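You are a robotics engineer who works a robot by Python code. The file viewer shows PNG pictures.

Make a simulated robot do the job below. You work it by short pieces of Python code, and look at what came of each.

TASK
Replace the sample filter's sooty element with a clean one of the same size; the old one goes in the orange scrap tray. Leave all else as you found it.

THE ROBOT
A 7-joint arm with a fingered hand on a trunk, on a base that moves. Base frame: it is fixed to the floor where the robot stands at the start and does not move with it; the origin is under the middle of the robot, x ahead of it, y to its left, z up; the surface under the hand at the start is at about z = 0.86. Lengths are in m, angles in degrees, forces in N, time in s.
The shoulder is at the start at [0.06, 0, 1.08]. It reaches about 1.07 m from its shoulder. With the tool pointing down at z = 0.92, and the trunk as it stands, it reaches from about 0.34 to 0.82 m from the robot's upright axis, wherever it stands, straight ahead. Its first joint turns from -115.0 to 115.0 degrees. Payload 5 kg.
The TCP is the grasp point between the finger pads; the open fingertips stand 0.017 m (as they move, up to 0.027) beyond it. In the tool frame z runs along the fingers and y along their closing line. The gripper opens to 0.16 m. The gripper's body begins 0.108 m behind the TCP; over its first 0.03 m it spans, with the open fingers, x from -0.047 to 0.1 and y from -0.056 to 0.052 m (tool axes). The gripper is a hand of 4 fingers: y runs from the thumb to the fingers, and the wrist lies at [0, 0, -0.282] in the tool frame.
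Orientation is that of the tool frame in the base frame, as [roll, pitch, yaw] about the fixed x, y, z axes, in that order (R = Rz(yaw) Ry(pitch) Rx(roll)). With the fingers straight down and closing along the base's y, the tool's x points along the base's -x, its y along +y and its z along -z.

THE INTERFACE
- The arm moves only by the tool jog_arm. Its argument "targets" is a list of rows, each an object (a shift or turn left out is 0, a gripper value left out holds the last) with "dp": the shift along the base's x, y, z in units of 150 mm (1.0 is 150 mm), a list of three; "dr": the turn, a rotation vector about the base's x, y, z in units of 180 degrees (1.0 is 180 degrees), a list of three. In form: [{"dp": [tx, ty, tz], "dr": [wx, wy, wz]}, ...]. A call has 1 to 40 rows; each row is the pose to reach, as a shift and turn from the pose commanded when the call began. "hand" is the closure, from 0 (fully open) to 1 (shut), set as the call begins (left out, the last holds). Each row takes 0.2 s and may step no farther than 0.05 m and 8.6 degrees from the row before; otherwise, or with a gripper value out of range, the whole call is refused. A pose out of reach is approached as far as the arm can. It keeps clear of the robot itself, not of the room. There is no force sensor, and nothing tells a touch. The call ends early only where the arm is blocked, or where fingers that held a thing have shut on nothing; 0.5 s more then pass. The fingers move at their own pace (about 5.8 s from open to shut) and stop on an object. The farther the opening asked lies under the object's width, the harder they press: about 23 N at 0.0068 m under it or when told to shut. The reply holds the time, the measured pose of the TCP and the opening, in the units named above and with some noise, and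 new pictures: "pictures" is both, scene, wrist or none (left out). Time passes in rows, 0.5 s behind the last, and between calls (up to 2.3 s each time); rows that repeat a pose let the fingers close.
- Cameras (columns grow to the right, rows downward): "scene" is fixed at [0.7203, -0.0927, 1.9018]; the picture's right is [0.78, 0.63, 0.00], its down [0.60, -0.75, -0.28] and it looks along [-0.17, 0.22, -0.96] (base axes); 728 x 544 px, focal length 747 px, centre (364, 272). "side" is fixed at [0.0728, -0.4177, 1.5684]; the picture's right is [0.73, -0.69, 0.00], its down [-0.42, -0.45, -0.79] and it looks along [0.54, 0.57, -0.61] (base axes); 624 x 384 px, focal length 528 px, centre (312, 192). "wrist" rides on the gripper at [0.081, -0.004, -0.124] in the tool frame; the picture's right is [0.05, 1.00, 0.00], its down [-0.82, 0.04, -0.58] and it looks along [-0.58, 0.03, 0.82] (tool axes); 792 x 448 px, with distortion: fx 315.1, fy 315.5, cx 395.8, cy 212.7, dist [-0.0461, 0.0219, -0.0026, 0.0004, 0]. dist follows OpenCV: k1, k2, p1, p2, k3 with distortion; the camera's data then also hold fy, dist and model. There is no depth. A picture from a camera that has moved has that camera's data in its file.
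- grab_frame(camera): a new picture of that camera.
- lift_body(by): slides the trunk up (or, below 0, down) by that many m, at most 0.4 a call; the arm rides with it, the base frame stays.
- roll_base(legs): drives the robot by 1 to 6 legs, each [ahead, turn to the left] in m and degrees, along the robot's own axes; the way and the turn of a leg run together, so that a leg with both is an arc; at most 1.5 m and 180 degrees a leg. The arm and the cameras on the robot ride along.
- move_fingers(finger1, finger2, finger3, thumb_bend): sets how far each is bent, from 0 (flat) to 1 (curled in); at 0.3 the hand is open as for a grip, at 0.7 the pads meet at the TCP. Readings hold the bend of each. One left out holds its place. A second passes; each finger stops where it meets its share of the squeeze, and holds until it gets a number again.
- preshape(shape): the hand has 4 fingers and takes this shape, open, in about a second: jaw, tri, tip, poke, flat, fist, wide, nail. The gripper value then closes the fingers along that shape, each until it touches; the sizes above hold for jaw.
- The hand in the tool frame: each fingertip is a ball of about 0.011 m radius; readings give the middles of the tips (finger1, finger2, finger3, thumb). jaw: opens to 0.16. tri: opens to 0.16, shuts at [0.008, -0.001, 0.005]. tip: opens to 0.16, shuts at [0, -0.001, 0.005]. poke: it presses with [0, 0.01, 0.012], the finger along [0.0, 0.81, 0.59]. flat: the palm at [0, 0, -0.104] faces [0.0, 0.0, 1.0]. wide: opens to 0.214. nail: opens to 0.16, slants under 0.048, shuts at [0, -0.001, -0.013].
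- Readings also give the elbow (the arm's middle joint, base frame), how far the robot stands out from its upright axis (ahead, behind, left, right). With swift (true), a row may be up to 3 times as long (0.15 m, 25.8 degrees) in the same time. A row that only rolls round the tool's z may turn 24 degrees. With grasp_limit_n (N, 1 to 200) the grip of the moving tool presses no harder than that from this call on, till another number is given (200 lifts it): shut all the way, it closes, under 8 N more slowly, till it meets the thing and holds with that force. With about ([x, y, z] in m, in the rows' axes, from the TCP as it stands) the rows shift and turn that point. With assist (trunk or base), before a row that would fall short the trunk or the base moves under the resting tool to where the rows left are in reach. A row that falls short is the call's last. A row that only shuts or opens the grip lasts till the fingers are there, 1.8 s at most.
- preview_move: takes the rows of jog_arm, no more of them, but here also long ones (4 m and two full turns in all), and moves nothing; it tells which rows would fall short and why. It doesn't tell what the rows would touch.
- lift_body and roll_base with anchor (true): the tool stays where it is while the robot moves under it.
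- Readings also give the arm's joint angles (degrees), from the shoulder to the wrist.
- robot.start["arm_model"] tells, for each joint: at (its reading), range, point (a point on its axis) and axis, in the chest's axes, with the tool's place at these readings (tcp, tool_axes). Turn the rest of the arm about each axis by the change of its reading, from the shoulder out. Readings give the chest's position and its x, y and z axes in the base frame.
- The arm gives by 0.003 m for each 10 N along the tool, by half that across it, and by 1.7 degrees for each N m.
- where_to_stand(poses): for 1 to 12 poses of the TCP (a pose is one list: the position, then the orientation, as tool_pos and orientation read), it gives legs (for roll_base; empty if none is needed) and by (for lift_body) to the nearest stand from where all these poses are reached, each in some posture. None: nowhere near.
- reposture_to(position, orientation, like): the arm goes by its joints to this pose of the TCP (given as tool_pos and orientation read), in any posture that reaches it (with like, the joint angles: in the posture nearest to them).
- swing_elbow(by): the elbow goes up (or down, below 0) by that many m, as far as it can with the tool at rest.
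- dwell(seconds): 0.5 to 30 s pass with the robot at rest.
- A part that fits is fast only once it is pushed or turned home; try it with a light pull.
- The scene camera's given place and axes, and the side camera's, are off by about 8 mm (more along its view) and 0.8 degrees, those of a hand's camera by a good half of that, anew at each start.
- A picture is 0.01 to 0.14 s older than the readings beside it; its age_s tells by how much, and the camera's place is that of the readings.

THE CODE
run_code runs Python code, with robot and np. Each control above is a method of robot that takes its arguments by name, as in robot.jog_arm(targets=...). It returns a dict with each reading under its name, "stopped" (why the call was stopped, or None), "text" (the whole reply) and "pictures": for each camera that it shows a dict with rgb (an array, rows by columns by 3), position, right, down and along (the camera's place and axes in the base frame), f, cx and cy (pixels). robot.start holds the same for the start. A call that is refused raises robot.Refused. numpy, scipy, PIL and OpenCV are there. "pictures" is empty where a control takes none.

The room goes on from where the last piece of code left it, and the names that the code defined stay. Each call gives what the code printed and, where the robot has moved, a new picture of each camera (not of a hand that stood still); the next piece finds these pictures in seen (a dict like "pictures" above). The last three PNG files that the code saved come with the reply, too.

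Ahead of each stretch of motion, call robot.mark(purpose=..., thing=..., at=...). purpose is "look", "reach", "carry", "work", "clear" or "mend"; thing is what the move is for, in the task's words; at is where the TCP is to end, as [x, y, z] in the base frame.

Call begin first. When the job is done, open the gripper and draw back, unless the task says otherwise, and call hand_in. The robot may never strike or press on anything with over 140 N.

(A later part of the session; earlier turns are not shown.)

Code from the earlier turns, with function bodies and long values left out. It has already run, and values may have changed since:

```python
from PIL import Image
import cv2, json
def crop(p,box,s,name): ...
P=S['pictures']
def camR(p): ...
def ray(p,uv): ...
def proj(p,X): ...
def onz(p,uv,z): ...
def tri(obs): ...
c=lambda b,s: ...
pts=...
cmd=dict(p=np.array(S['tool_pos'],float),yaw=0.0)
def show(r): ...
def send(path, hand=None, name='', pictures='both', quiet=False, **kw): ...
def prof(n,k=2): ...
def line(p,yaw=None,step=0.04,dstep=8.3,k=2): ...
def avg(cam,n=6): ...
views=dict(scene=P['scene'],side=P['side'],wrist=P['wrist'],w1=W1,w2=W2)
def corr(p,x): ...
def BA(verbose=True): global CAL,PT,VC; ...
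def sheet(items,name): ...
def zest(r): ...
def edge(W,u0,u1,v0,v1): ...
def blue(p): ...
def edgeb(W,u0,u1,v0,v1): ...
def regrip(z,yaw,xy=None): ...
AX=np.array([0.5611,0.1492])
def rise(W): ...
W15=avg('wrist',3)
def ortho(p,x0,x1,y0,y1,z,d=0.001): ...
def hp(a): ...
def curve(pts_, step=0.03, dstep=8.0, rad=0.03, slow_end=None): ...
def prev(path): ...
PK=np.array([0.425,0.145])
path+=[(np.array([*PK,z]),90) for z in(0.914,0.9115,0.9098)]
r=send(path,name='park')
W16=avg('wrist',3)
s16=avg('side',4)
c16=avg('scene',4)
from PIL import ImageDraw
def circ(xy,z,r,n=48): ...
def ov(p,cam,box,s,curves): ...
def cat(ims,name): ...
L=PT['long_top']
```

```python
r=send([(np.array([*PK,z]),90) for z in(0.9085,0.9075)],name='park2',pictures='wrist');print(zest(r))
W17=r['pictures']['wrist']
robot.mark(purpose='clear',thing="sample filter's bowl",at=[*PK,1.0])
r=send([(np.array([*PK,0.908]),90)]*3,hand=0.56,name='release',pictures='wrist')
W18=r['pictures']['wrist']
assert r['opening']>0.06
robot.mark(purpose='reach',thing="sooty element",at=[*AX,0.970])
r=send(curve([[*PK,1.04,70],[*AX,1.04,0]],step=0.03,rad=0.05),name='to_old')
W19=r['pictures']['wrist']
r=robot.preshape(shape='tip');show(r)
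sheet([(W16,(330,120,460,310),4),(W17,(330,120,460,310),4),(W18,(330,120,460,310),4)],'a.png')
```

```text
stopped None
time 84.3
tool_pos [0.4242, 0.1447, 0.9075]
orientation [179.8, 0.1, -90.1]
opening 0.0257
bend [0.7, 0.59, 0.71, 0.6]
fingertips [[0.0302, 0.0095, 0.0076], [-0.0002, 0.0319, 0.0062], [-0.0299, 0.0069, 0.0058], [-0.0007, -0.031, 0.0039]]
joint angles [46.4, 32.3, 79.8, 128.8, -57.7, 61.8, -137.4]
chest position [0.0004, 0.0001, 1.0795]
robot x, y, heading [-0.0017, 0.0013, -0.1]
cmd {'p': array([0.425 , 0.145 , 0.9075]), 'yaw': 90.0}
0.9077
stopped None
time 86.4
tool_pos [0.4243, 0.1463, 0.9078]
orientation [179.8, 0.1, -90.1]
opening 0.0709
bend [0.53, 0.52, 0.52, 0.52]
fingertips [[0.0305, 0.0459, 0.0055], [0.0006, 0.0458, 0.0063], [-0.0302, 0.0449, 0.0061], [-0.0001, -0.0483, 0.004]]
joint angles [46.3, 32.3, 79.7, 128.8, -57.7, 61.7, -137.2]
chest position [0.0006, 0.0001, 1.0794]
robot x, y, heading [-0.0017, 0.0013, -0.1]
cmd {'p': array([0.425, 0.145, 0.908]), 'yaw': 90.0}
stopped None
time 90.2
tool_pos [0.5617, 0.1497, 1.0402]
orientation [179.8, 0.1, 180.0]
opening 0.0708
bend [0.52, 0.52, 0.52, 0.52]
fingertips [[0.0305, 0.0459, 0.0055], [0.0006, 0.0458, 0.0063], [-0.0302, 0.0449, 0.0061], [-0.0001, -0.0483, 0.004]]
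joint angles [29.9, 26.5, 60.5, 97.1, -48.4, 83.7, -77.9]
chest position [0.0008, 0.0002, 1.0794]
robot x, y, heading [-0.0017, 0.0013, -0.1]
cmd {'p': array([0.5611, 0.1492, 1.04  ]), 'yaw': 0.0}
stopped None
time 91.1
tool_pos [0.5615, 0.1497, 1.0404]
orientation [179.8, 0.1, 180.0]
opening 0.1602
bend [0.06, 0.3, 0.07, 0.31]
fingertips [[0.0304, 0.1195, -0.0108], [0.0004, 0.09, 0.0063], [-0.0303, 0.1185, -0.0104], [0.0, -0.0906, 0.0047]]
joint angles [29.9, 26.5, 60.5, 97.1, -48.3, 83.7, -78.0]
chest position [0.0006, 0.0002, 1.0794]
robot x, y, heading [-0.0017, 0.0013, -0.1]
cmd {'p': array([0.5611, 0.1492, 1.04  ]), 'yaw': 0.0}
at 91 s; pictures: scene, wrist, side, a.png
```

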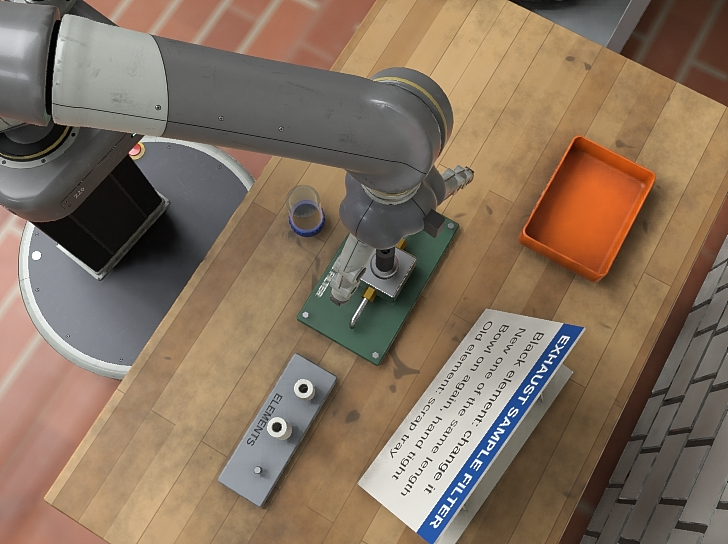

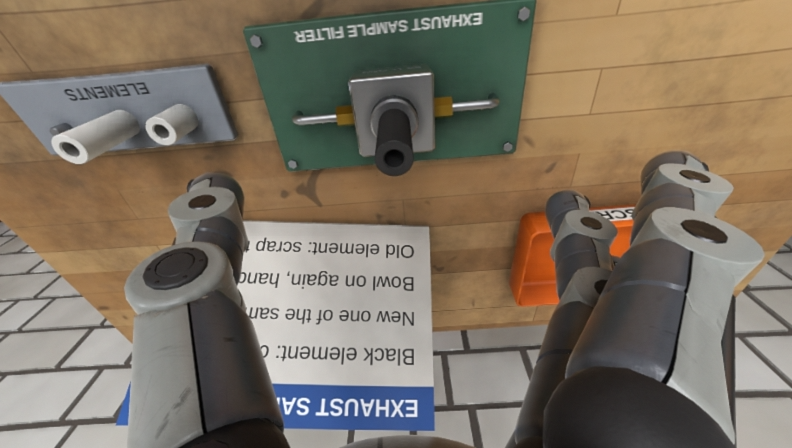

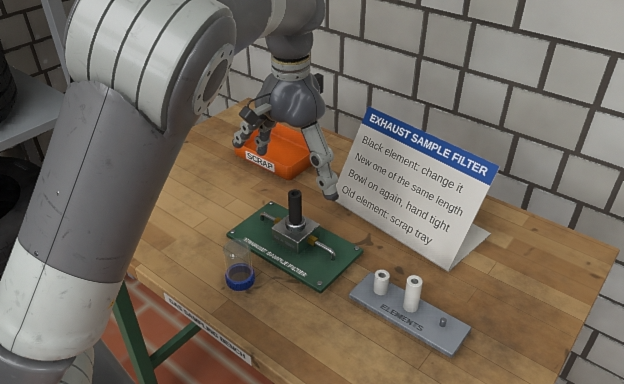

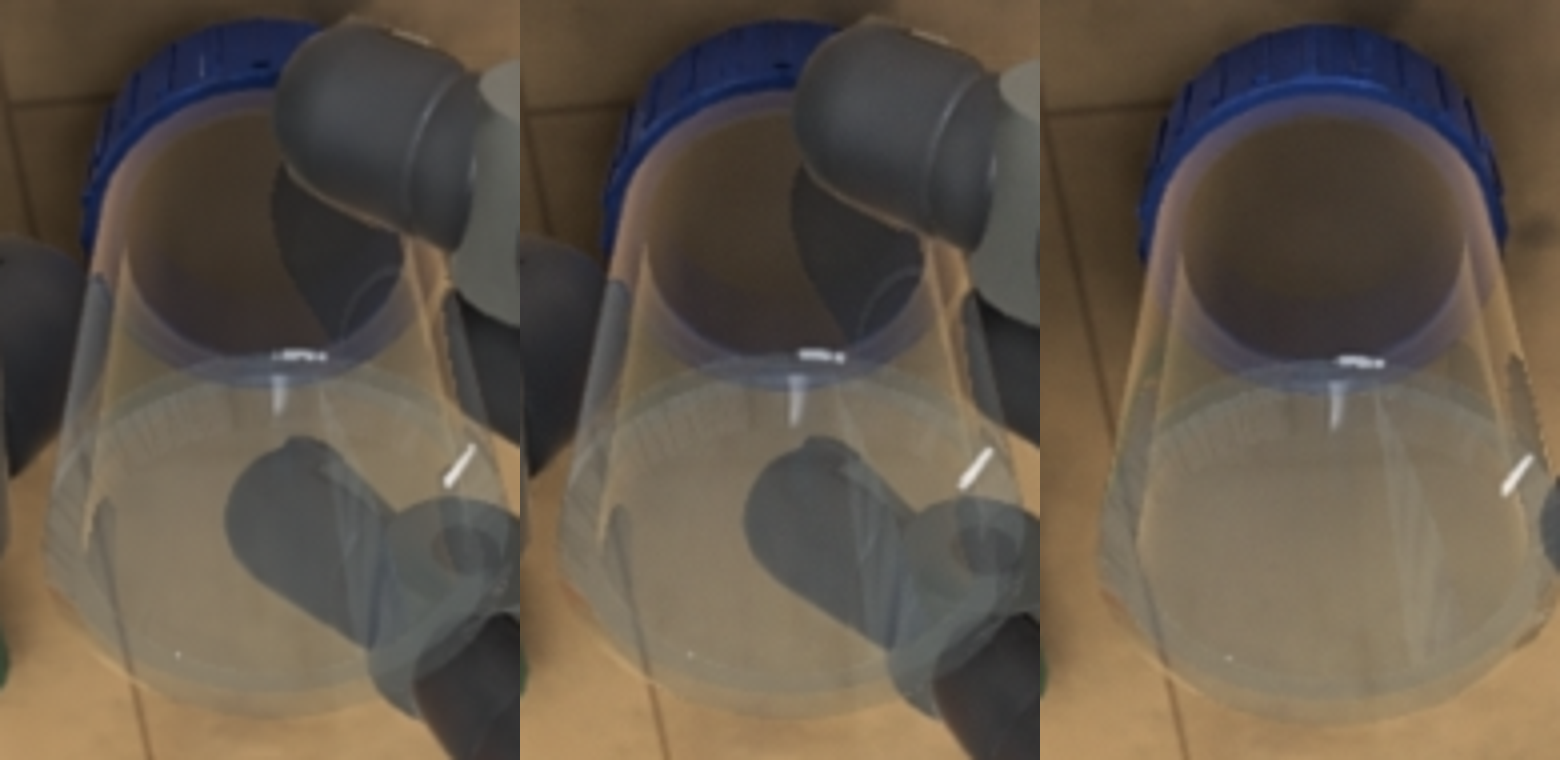

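```python
W20=avg('wrist',4);s20=avg('side',8);c20=avg('scene',4)
allp=np.array(list(PT.values()))
cat([ov(W20,'wrist',(235,0,545,190),4.5,[allp])],'a.png')
cat([ov(W20,'wrist',(30,90,210,180),6,[allp])],'b.png')
cat([ov(W20,'wrist',(340,60,450,185),8,[allp,circ(AX,0.9845,0.0125),circ(AX,0.920,0.019)])],'c.png')
```

```text
at 91 s; pictures: a.png, b.png, c.png
```

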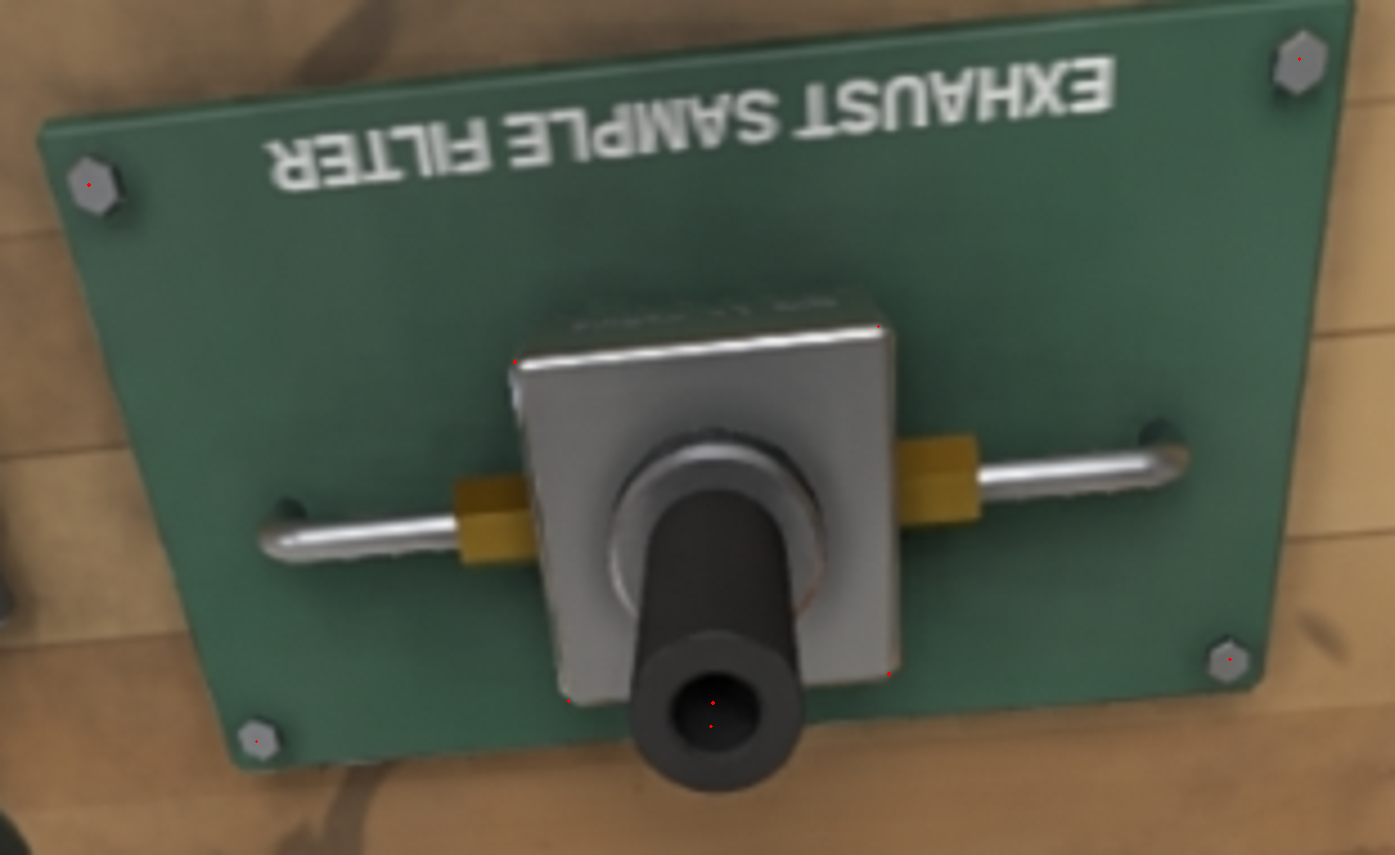

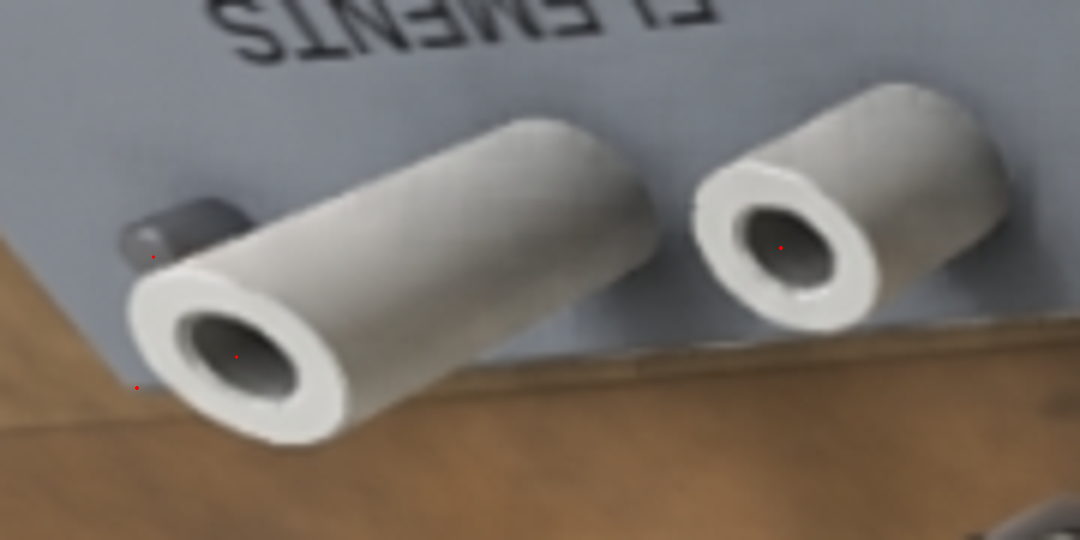

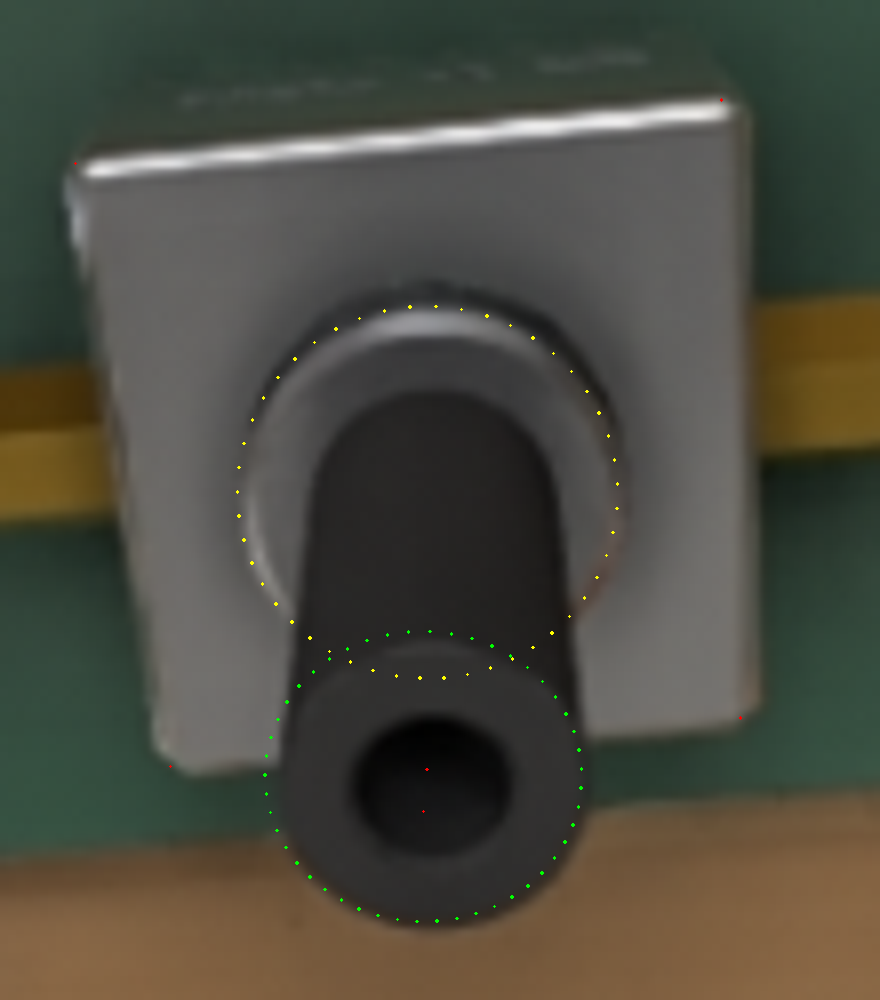

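```python
we=c((235,0),4.5);wf=c((30,90),6);wg=c((340,60),8)
views['w20']=W20
for n,uv in dict(bolt_nr=we(93,185),bolt_nl=we(1303,62),bolt_fr=we(258,740),bolt_fl=we(1228,662),long_top=wf(238,355),short_top=wf(784,246),old_top=wg(433,786)).items():pts[n]['w20']=uv
pts['old_top'].update(scene=(340+45.5,220+29.4),side=(275+(731-495)/12,180+161/12));del pts['old_top']['w2']
BA()
E=PT['old_top'].copy()
G=np.array([0.5613,0.1503])
n=14
r=send([(cmd['p']+(np.array([*G,0.970])-cmd['p'])*t,0) for t in prof(n,3)],hand=0.7,name='down_old',pictures='wrist');W21=r['pictures']['wrist']
r=send([(cmd['p'],0)]*2,hand=1,grasp_limit_n=15,name='grip_old')
W22=avg('wrist',4);s22=avg('side',4)
sheet([(W21,(310,90,490,290),4),(W22,(310,90,490,290),4)],'a.png')
sheet([(s20,(265,165,330,255),10),(s22,(265,165,330,255),10)],'b.png')
```

```text
cost 32.40169379310324 212 {'scene': array([ 0.0036, -0.0016,  0.003 , -0.0084, -0.0044,  0.0145]), 'side': array([-0.0032,  0.0003, -0.0082,  0.0018, -0.0007,  0.0017]), 'wrist': array([ 0.0021, -0.0033, -0.0062,  0.0014, -0.0046,  0.0044])} [0.0004 0.0023 0.0032 0.0018 0.0012 0.0015]
long_top [ 0.5878 -0.1092  0.9368] [0.0004 0.0004 0.004 ] {'scene': 0.08, 'side': 0.09, 'wrist': 0.13, 'w1': 0.18, 'w4': 0.16, 'w20': 0.08}
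short_top [ 0.5798 -0.0499  0.9108] [0.0003 0.0003 0.004 ] {'scene': 0.1, 'side': 0.15, 'wrist': 0.32, 'w1': 0.14, 'w4': 0.47, 'w20': 0.11}
peg_top [ 0.596  -0.1683  0.8867] [0.0005 0.0005 0.004 ] {'scene': 0.03, 'side': 0.27, 'wrist': 0.45, 'w1': 0.17}
rack_nr [ 0.5601 -0.2118  0.871 ] [0.0008 0.0007 0.0041] {'scene': 1.06, 'side': 0.29, 'wrist': 0.33, 'w1': 0.79}
rack_fr [ 0.627  -0.2029  0.8711] [0.0009 0.0008 0.0041] {'scene': 0.22, 'side': 0.34, 'wrist': 0.3}
rack_nl [ 0.5349 -0.0175  0.871 ] [0.0006 0.0006 0.0041] {'scene': 0.29, 'side': 0.49, 'wrist': 0.08, 'w1': 0.12}
blk_nr [0.5338 0.1134 0.9053] [0.0003 0.0003 0.004 ] {'scene': 0.45, 'side': 0.13, 'wrist': 0.34, 'w1': 0.41, 'w2': 0.31, 'w3': 0.41}
blk_nl [0.5252 0.1764 0.9052] [0.0003 0.0004 0.004 ] {'scene': 0.14, 'side': 0.03, 'wrist': 0.04, 'w1': 0.34, 'w2': 0.46}
blk_fr [0.5982 0.1217 0.9051] [0.0003 0.0003 0.004 ] {'scene': 0.41, 'side': 0.27, 'wrist': 0.45, 'w2': 0.23, 'w3': 0.31}
bolt_nr [0.5124 0.033  0.8768] [0.0003 0.0003 0.004 ] {'scene': 0.12, 'side': 0.28, 'wrist': 0.26, 'w1': 0.08, 'w4': 0.1, 'w20': 0.14}
bolt_fr [0.6244 0.0479 0.8768] [0.0003 0.0004 0.004 ] {'scene': 0.16, 'side': 0.17, 'w4': 0.01, 'w20': 0.19}
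old_top [0.5613 0.1497 0.9843] [0.0004 0.0003 0.004 ] {'scene': 0.15, 'side': 0.04, 'w20': 0.08}
bolt_fl [0.5952 0.2637 0.8769] [0.0004 0.0005 0.004 ] {'scene': 0.21, 'side': 0.41, 'w2': 0.09, 'w20': 0.34}
rack_fl [ 0.6007 -0.0085  0.8711] [0.0006 0.0007 0.0041] {'scene': 0.56, 'side': 0.8, 'w1': 0.15}
bolt_nl [0.4834 0.2487 0.8768] [0.0004 0.0004 0.004 ] {'scene': 0.17, 'w2': 0.21, 'w4': 0.11, 'w20': 0.21}
blk_fl [0.5894 0.1854 0.9051] [0.0003 0.0003 0.004 ] {'scene': 0.25, 'w2': 1.03, 'w4': 0.63}
bowl_top [0.5612 0.1495 0.9892] [0.0005 0.001  0.0043] {'scene': 0.31, 'side': 0.3, 'w2': 0.18}
blk [0.5617 0.1492 0.9052] bolts [0.5538 0.1483 0.8768]
stopped None
time 94.2
tool_pos [0.5625, 0.1513, 0.97]
orientation [179.8, 0.1, 180.0]
opening 0.0487
bend [0.02, 0.58, 0.02, 0.58]
fingertips [[0.0293, 0.1235, -0.0146], [-0.0005, 0.0352, 0.0056], [-0.0295, 0.1245, -0.0154], [-0.0003, -0.0369, 0.004]]
joint angles [27.9, 31.5, 58.2, 102.3, -50.6, 74.3, -70.1]
chest position [0.0006, 0.0001, 1.0791]
robot x, y, heading [-0.0017, 0.0013, -0.1]
cmd {'p': array([0.5613, 0.1503, 0.97  ]), 'yaw': 0.0}
stopped None
time 96.5
tool_pos [0.5624, 0.1514, 0.97]
orientation [179.8, 0.1, 180.0]
opening 0.0213
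bend [0.17, 0.67, 0.17, 0.63]
fingertips [[0.0298, 0.1073, -0.0028], [-0.0002, 0.0169, 0.0052], [-0.0296, 0.107, -0.0015], [0.0, -0.0241, 0.003]]
joint angles [27.9, 31.5, 58.2, 102.3, -50.5, 74.2, -70.2]
chest position [0.0006, 0.0002, 1.0791]
robot x, y, heading [-0.0017, 0.0013, -0.1]
cmd {'p': array([0.5613, 0.1503, 0.97  ]), 'yaw': 0.0}
at 97 s; pictures: scene, wrist, side, a.png, b.png
```

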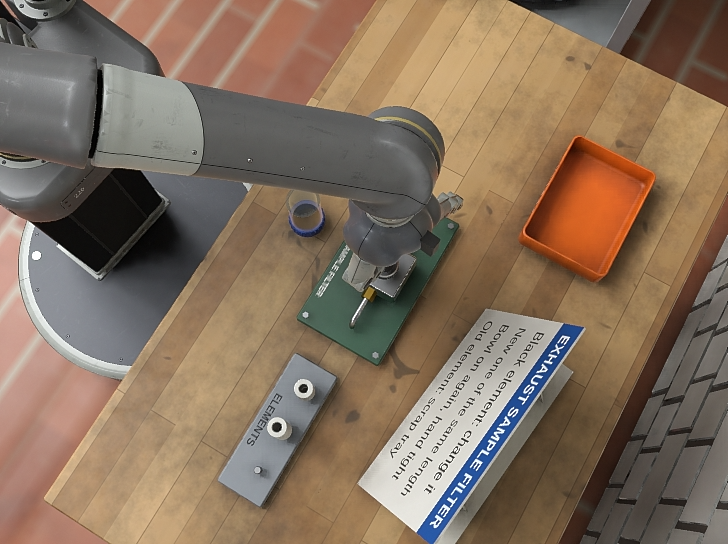

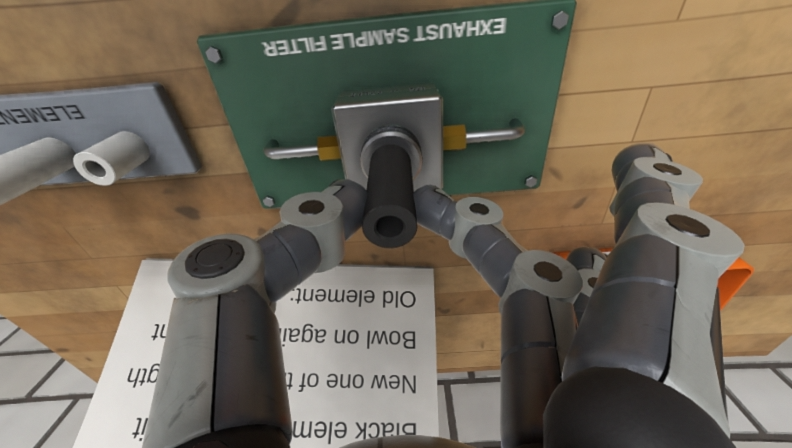

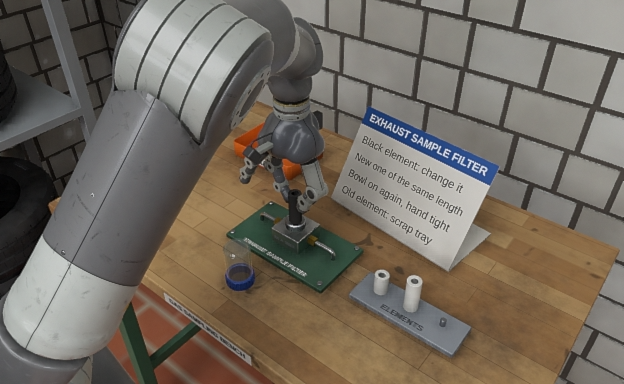

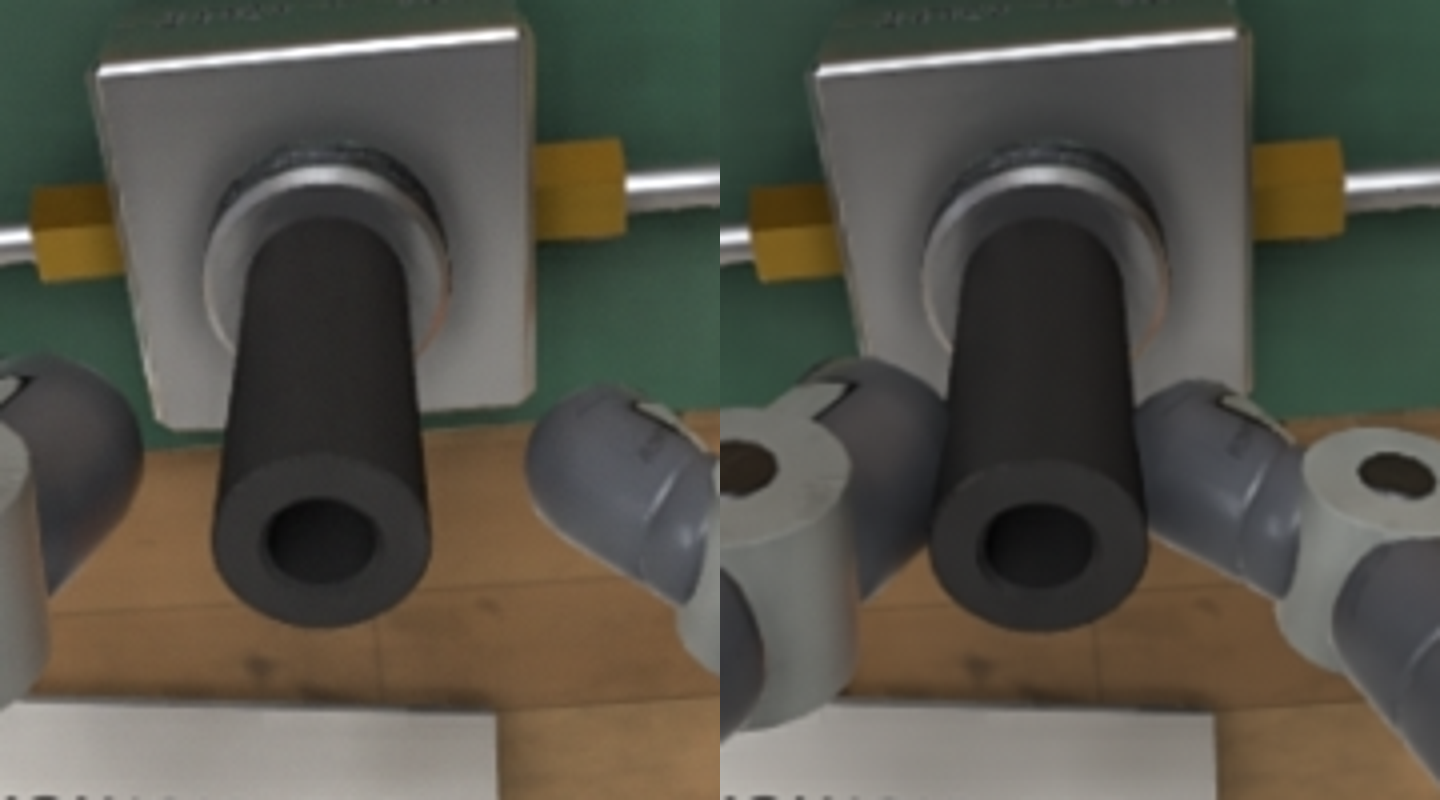

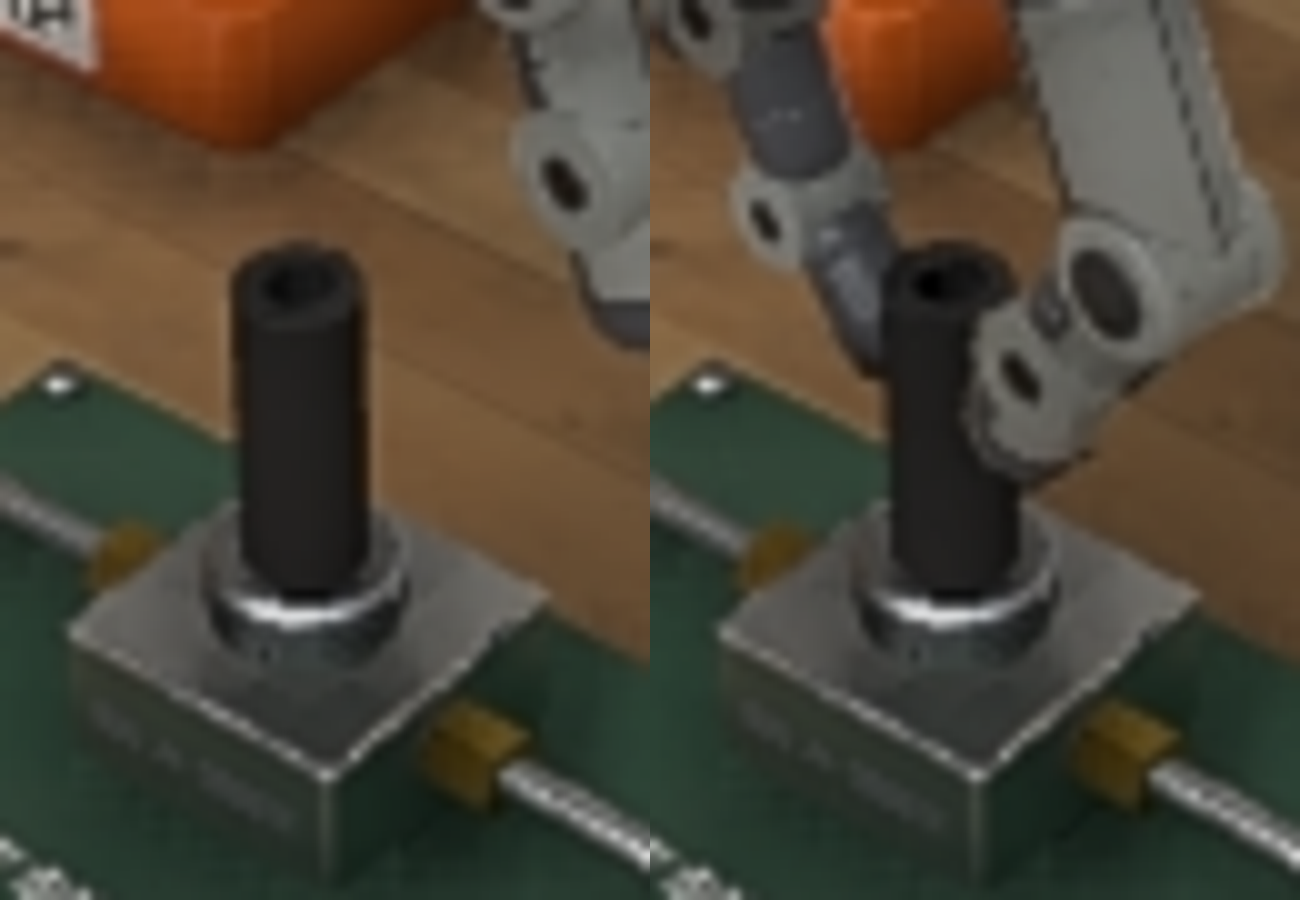

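```python
robot.mark(purpose='work',thing="sooty element",at=[*G,1.05])
r=send([(np.array([*G,z]),0) for z in(0.971,0.972)],name='pull_old',pictures='wrist',quiet=True);W23=r['pictures']['wrist'];print(zest(r))
r=send([(np.array([*G,z]),0) for z in(0.974,0.978,0.984,0.992,1.002,1.014,1.026,1.038,1.046,1.05)],name='pull_old2')
W24=avg('wrist',4);s24=avg('side',6);c24=avg('scene',6)
sheet([(W22,(330,100,460,270),4),(W23,(330,100,460,270),4),(W24,(330,70,460,270),4)],'a.png')
sheet([(s24,(265,140,330,255),9),(c24,(350,220,420,305),10)],'b.png')
```

```text
0.97035
stopped None
time 99.4
tool_pos [0.5617, 0.148, 1.0498]
orientation [-179.9, -0.1, -179.9]
opening 0.0213
bend [0.27, 0.67, 0.27, 0.63]
fingertips [[0.0292, 0.0941, 0.0039], [-0.0002, 0.0169, 0.0052], [-0.0299, 0.0955, 0.0048], [0.0, -0.0241, 0.003]]
joint angles [29.3, 26.1, 60.0, 95.7, -48.6, 85.7, -79.2]
chest position [0.0005, 0.0001, 1.0791]
robot x, y, heading [-0.0017, 0.0013, -0.1]
cmd {'p': array([0.5613, 0.1503, 1.05  ]), 'yaw': 0.0}
at 99 s; pictures: scene, wrist, side, a.png, b.png
```

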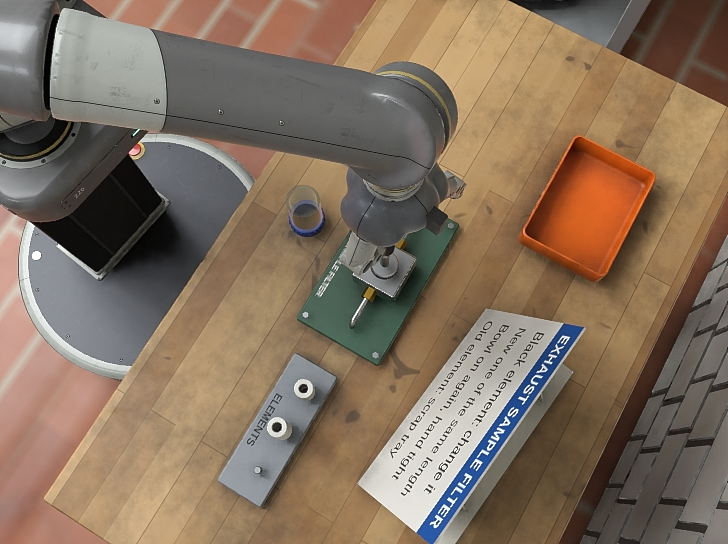

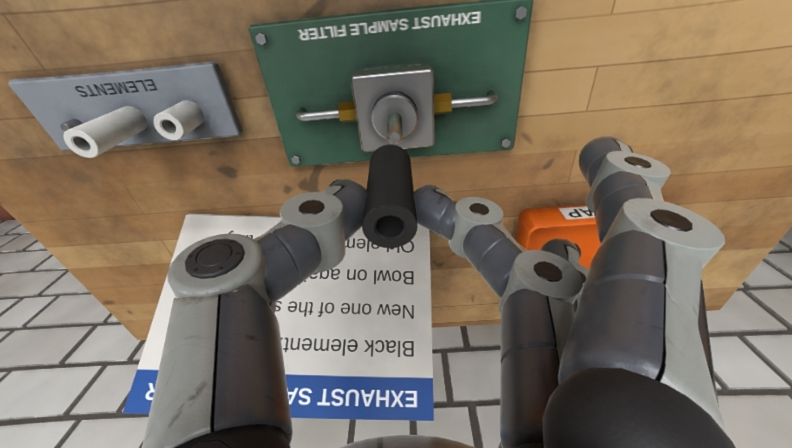

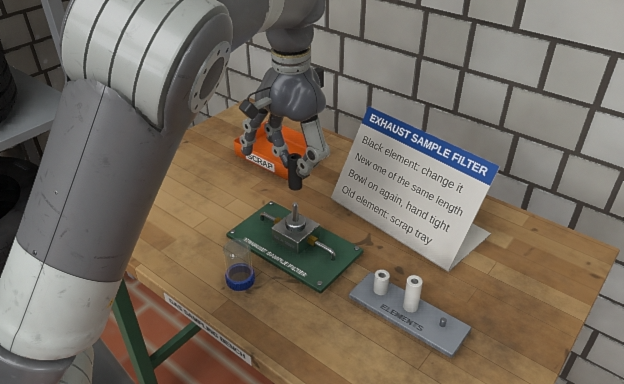

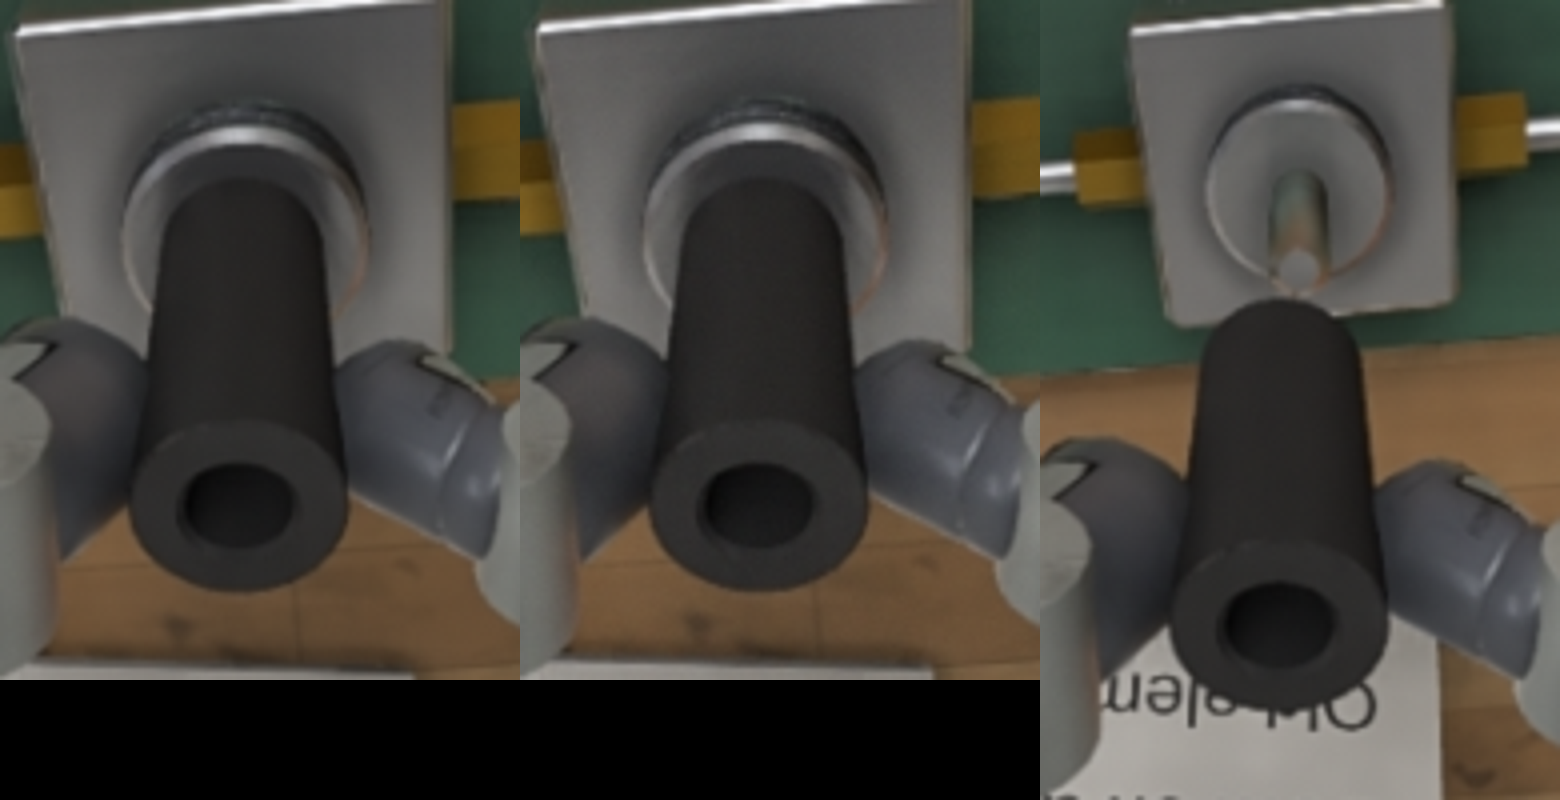

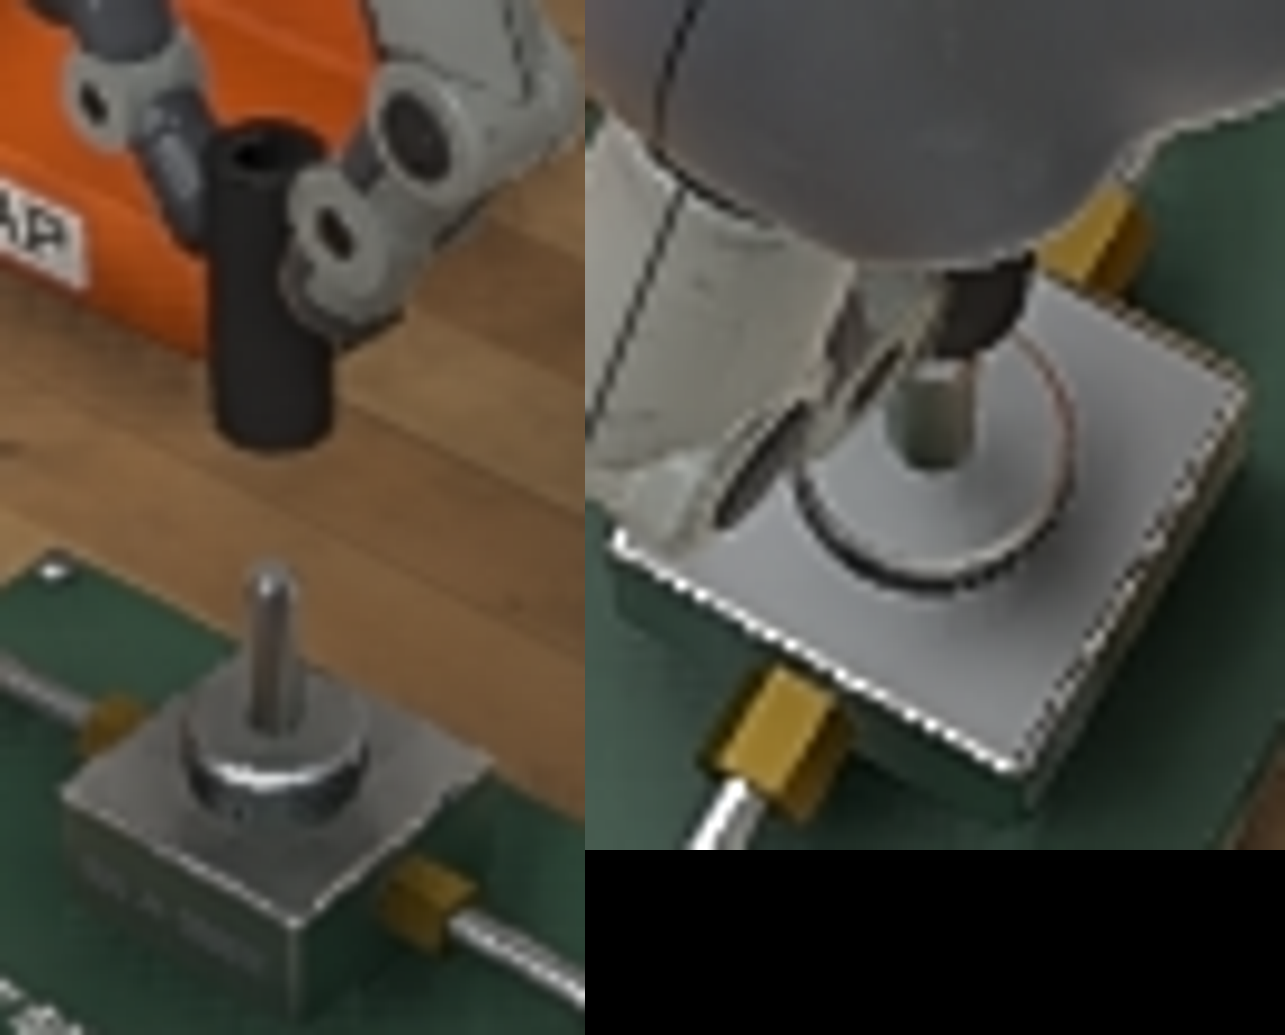

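```python
SP=tri([(corr(W24,CAL['wrist']),(330+(1299-1040)/4,70+267/4)),(VC['side'],(265+272/9,140+575/9))]);print(SP)
sheet([(P['scene'],(505,125,670,295),5),(P['side'],(225,112,335,190),6)],'a.png')
```

```text
(array([0.5598, 0.1488, 0.9604]), [np.float64(0.0012929991109381428), np.float64(0.0012929991109382093)])
at 99 s; pictures: a.png
```

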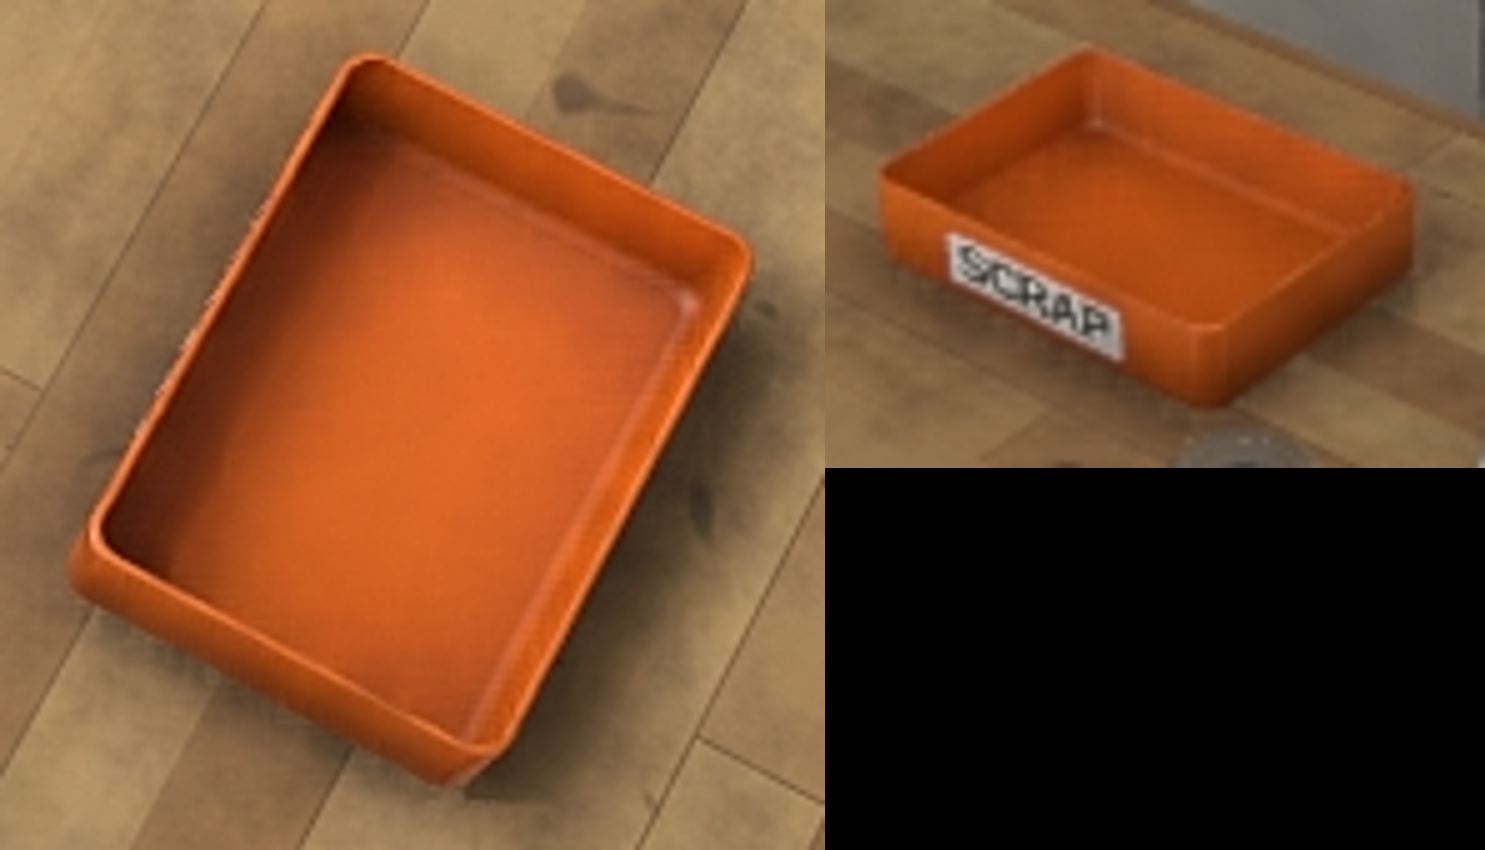

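```python
ta=c((505,125),5);tb=lambda u,v:(225+(u-825)/6,112+v/6)
TC=np.array([tri([(VC['scene'],ta(*a)),(VC['side'],tb(*b))])[0] for a,b in[((96,535),(1208,328)),((492,750),(1411,187)),((748,252),(1088,48)),((362,58),(881,175))]]);print(TC,TC.mean(0))
TR=np.array([0.715,0.388])
path=curve([[*TR,1.03,8],[*TR,0.925,8]],step=0.03,rad=0.06)+[(np.array([*TR,z]),8) for z in(0.919,0.916,0.9145)]
prev(path)
```

```text
[[0.6854 0.3101 0.9022]
 [0.8068 0.3261 0.9024]
 [0.7834 0.4952 0.9032]
 [0.6628 0.4792 0.9009]] [0.7346 0.4027 0.9022]
19 every row is in reach
fingertips at the last pose, as now bent (base frame): [[0.672, 0.478, 0.91], [0.713, 0.405, 0.908], [0.732, 0.487, 0.91], [0.719, 0.365, 0.911]]
at 99 s; pictures: scene, wrist, side
```

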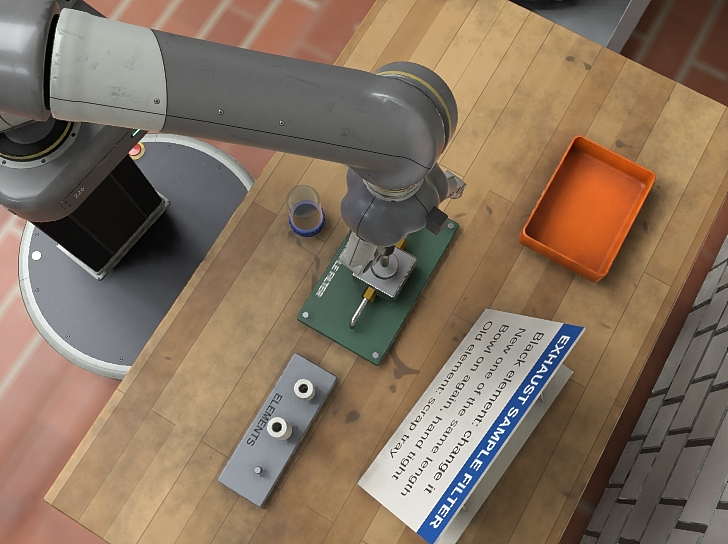

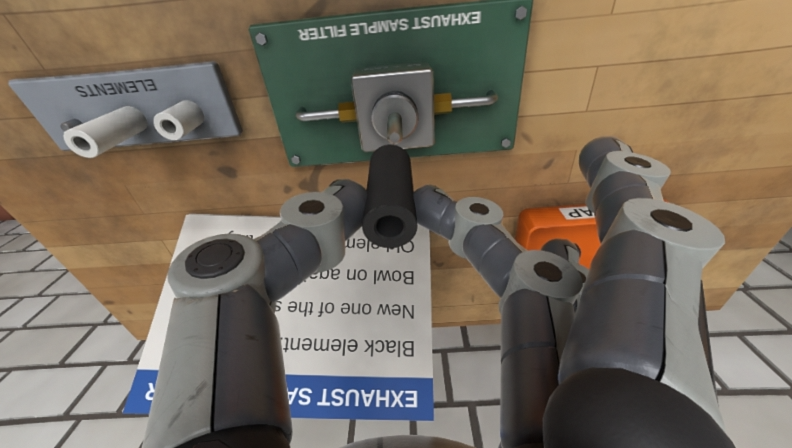

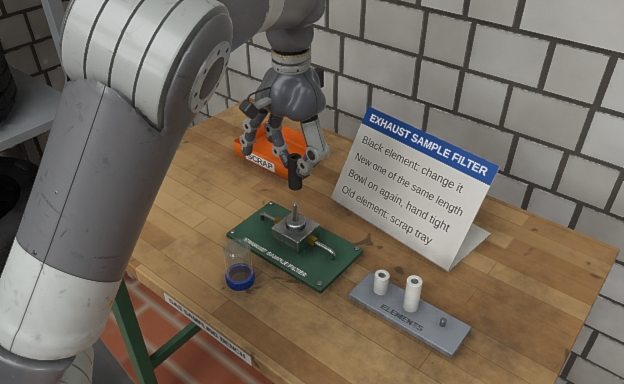

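```python
TR=np.array([0.730,0.368])
path=curve([[*TR,1.03,8],[*TR,0.927,8]],step=0.03,rad=0.06)+[(np.array([*TR,z]),8) for z in(0.920,0.9165,0.9145)]
rows=[{'dp':[float(v) for v in (np.array(p)-cmd['p'])/0.15],'dr':[0,0,float((y-cmd['yaw'])/180)]} for p,y in path]
t=robot.preview_move(targets=rows)['text'];print(t)
if t.startswith('every'):
    robot.mark(purpose='carry',thing="sooty element",at=[*TR,0.9145])
    r=send(path,name='to_tray');print(zest(r))
    W25=avg('wrist',3);s25=avg('side',4)
    sheet([(W24,(330,100,460,270),4),(W25,(330,100,460,270),4)],'a.png')
    cat([ov(s25,'side',(225,90,345,190),9,[circ(TR+[0,-0.0026],0.8645,0.012)])],'b.png')
```

```text
would fall short: row 11 (row 11: the arm is stretched; short by 0.009 m and 0.0 degrees; another posture of the arm reaches the last pose; with assist the robot looks for a place from which the rows are in reach)
fingertips at the last pose, as now bent (base frame): [[0.687, 0.458, 0.91], [0.728, 0.385, 0.908], [0.747, 0.467, 0.91], [0.734, 0.345, 0.911]]
at 99 s; pictures: scene, wrist, side
```

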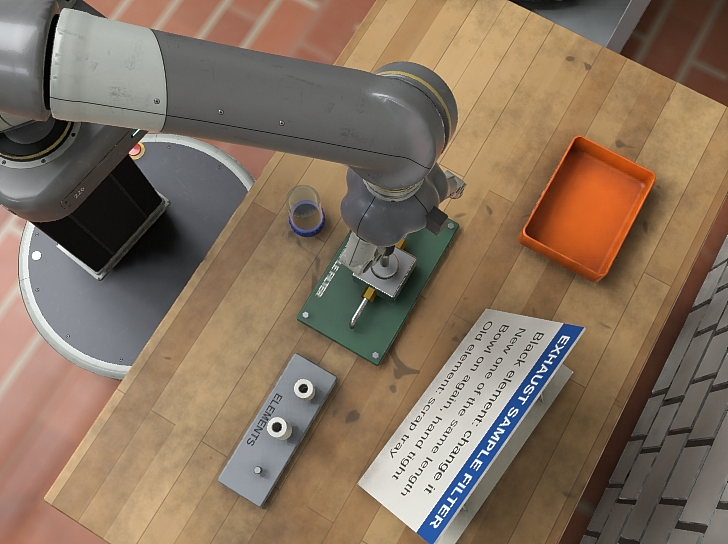

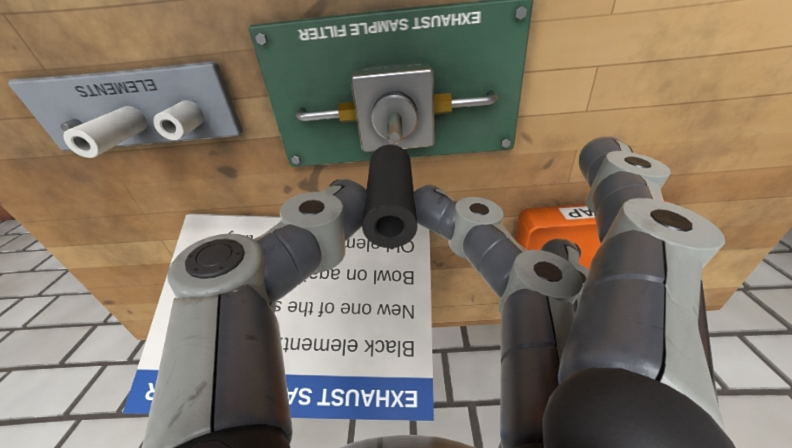

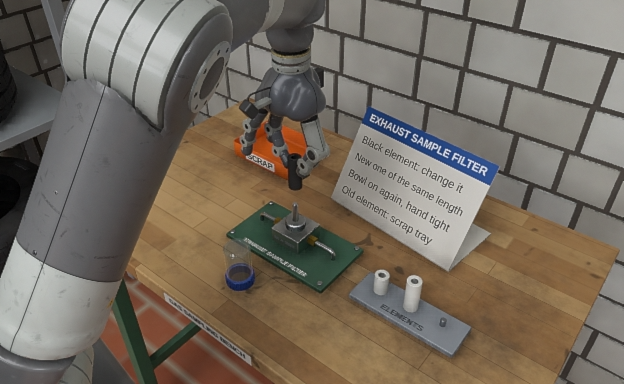

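```python
TR=np.array([0.716,0.366])
path=curve([[*TR,0.995,0],[*TR,0.927,0]],step=0.028,rad=0.05)+[(np.array([*TR,z]),0) for z in(0.920,0.9165,0.9145)]
def ok(path):
    rows=[{'dp':[float(v) for v in (np.array(p)-cmd['p'])/0.15],'dr':[0,0,float((y-cmd['yaw'])/180)]} for p,y in path]
    t=robot.preview_move(targets=rows)['text'];print(t);return t.startswith('every')
if ok(path):
    robot.mark(purpose='carry',thing="sooty element",at=[*TR,0.9145])
    r=send(path,name='to_tray');print(zest(r))
    W25=avg('wrist',3);s25=avg('side',4)
    sheet([(W24,(330,100,460,270),4),(W25,(330,100,460,270),4)],'a.png')
    cat([ov(s25,'side',(225,90,345,190),9,[circ(TR+[0,-0.0026],0.8645,0.012)])],'b.png')
```

```text
every row is in reach
fingertips at the last pose, as now bent (base frame): [[0.686, 0.461, 0.91], [0.716, 0.383, 0.908], [0.746, 0.461, 0.91], [0.716, 0.342, 0.911]]
stopped None
time 103.3
tool_pos [0.7168, 0.3671, 0.9134]
orientation [179.9, 0.0, 179.9]
opening 0.0213
bend [0.27, 0.67, 0.27, 0.63]
fingertips [[0.0292, 0.0941, 0.0039], [-0.0005, 0.018, 0.0064], [-0.0299, 0.0955, 0.0048], [0.0, -0.0241, 0.003]]
joint angles [-16.1, 65.7, 41.0, 39.6, -67.7, 99.9, -79.8]
chest position [0.0006, 0.0004, 1.0796]
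robot x, y, heading [-0.0017, 0.0013, -0.1]
cmd {'p': array([0.716 , 0.366 , 0.9145]), 'yaw': 0.0}
0.9135
at 103 s; pictures: scene, wrist, side, a.png, b.png
```

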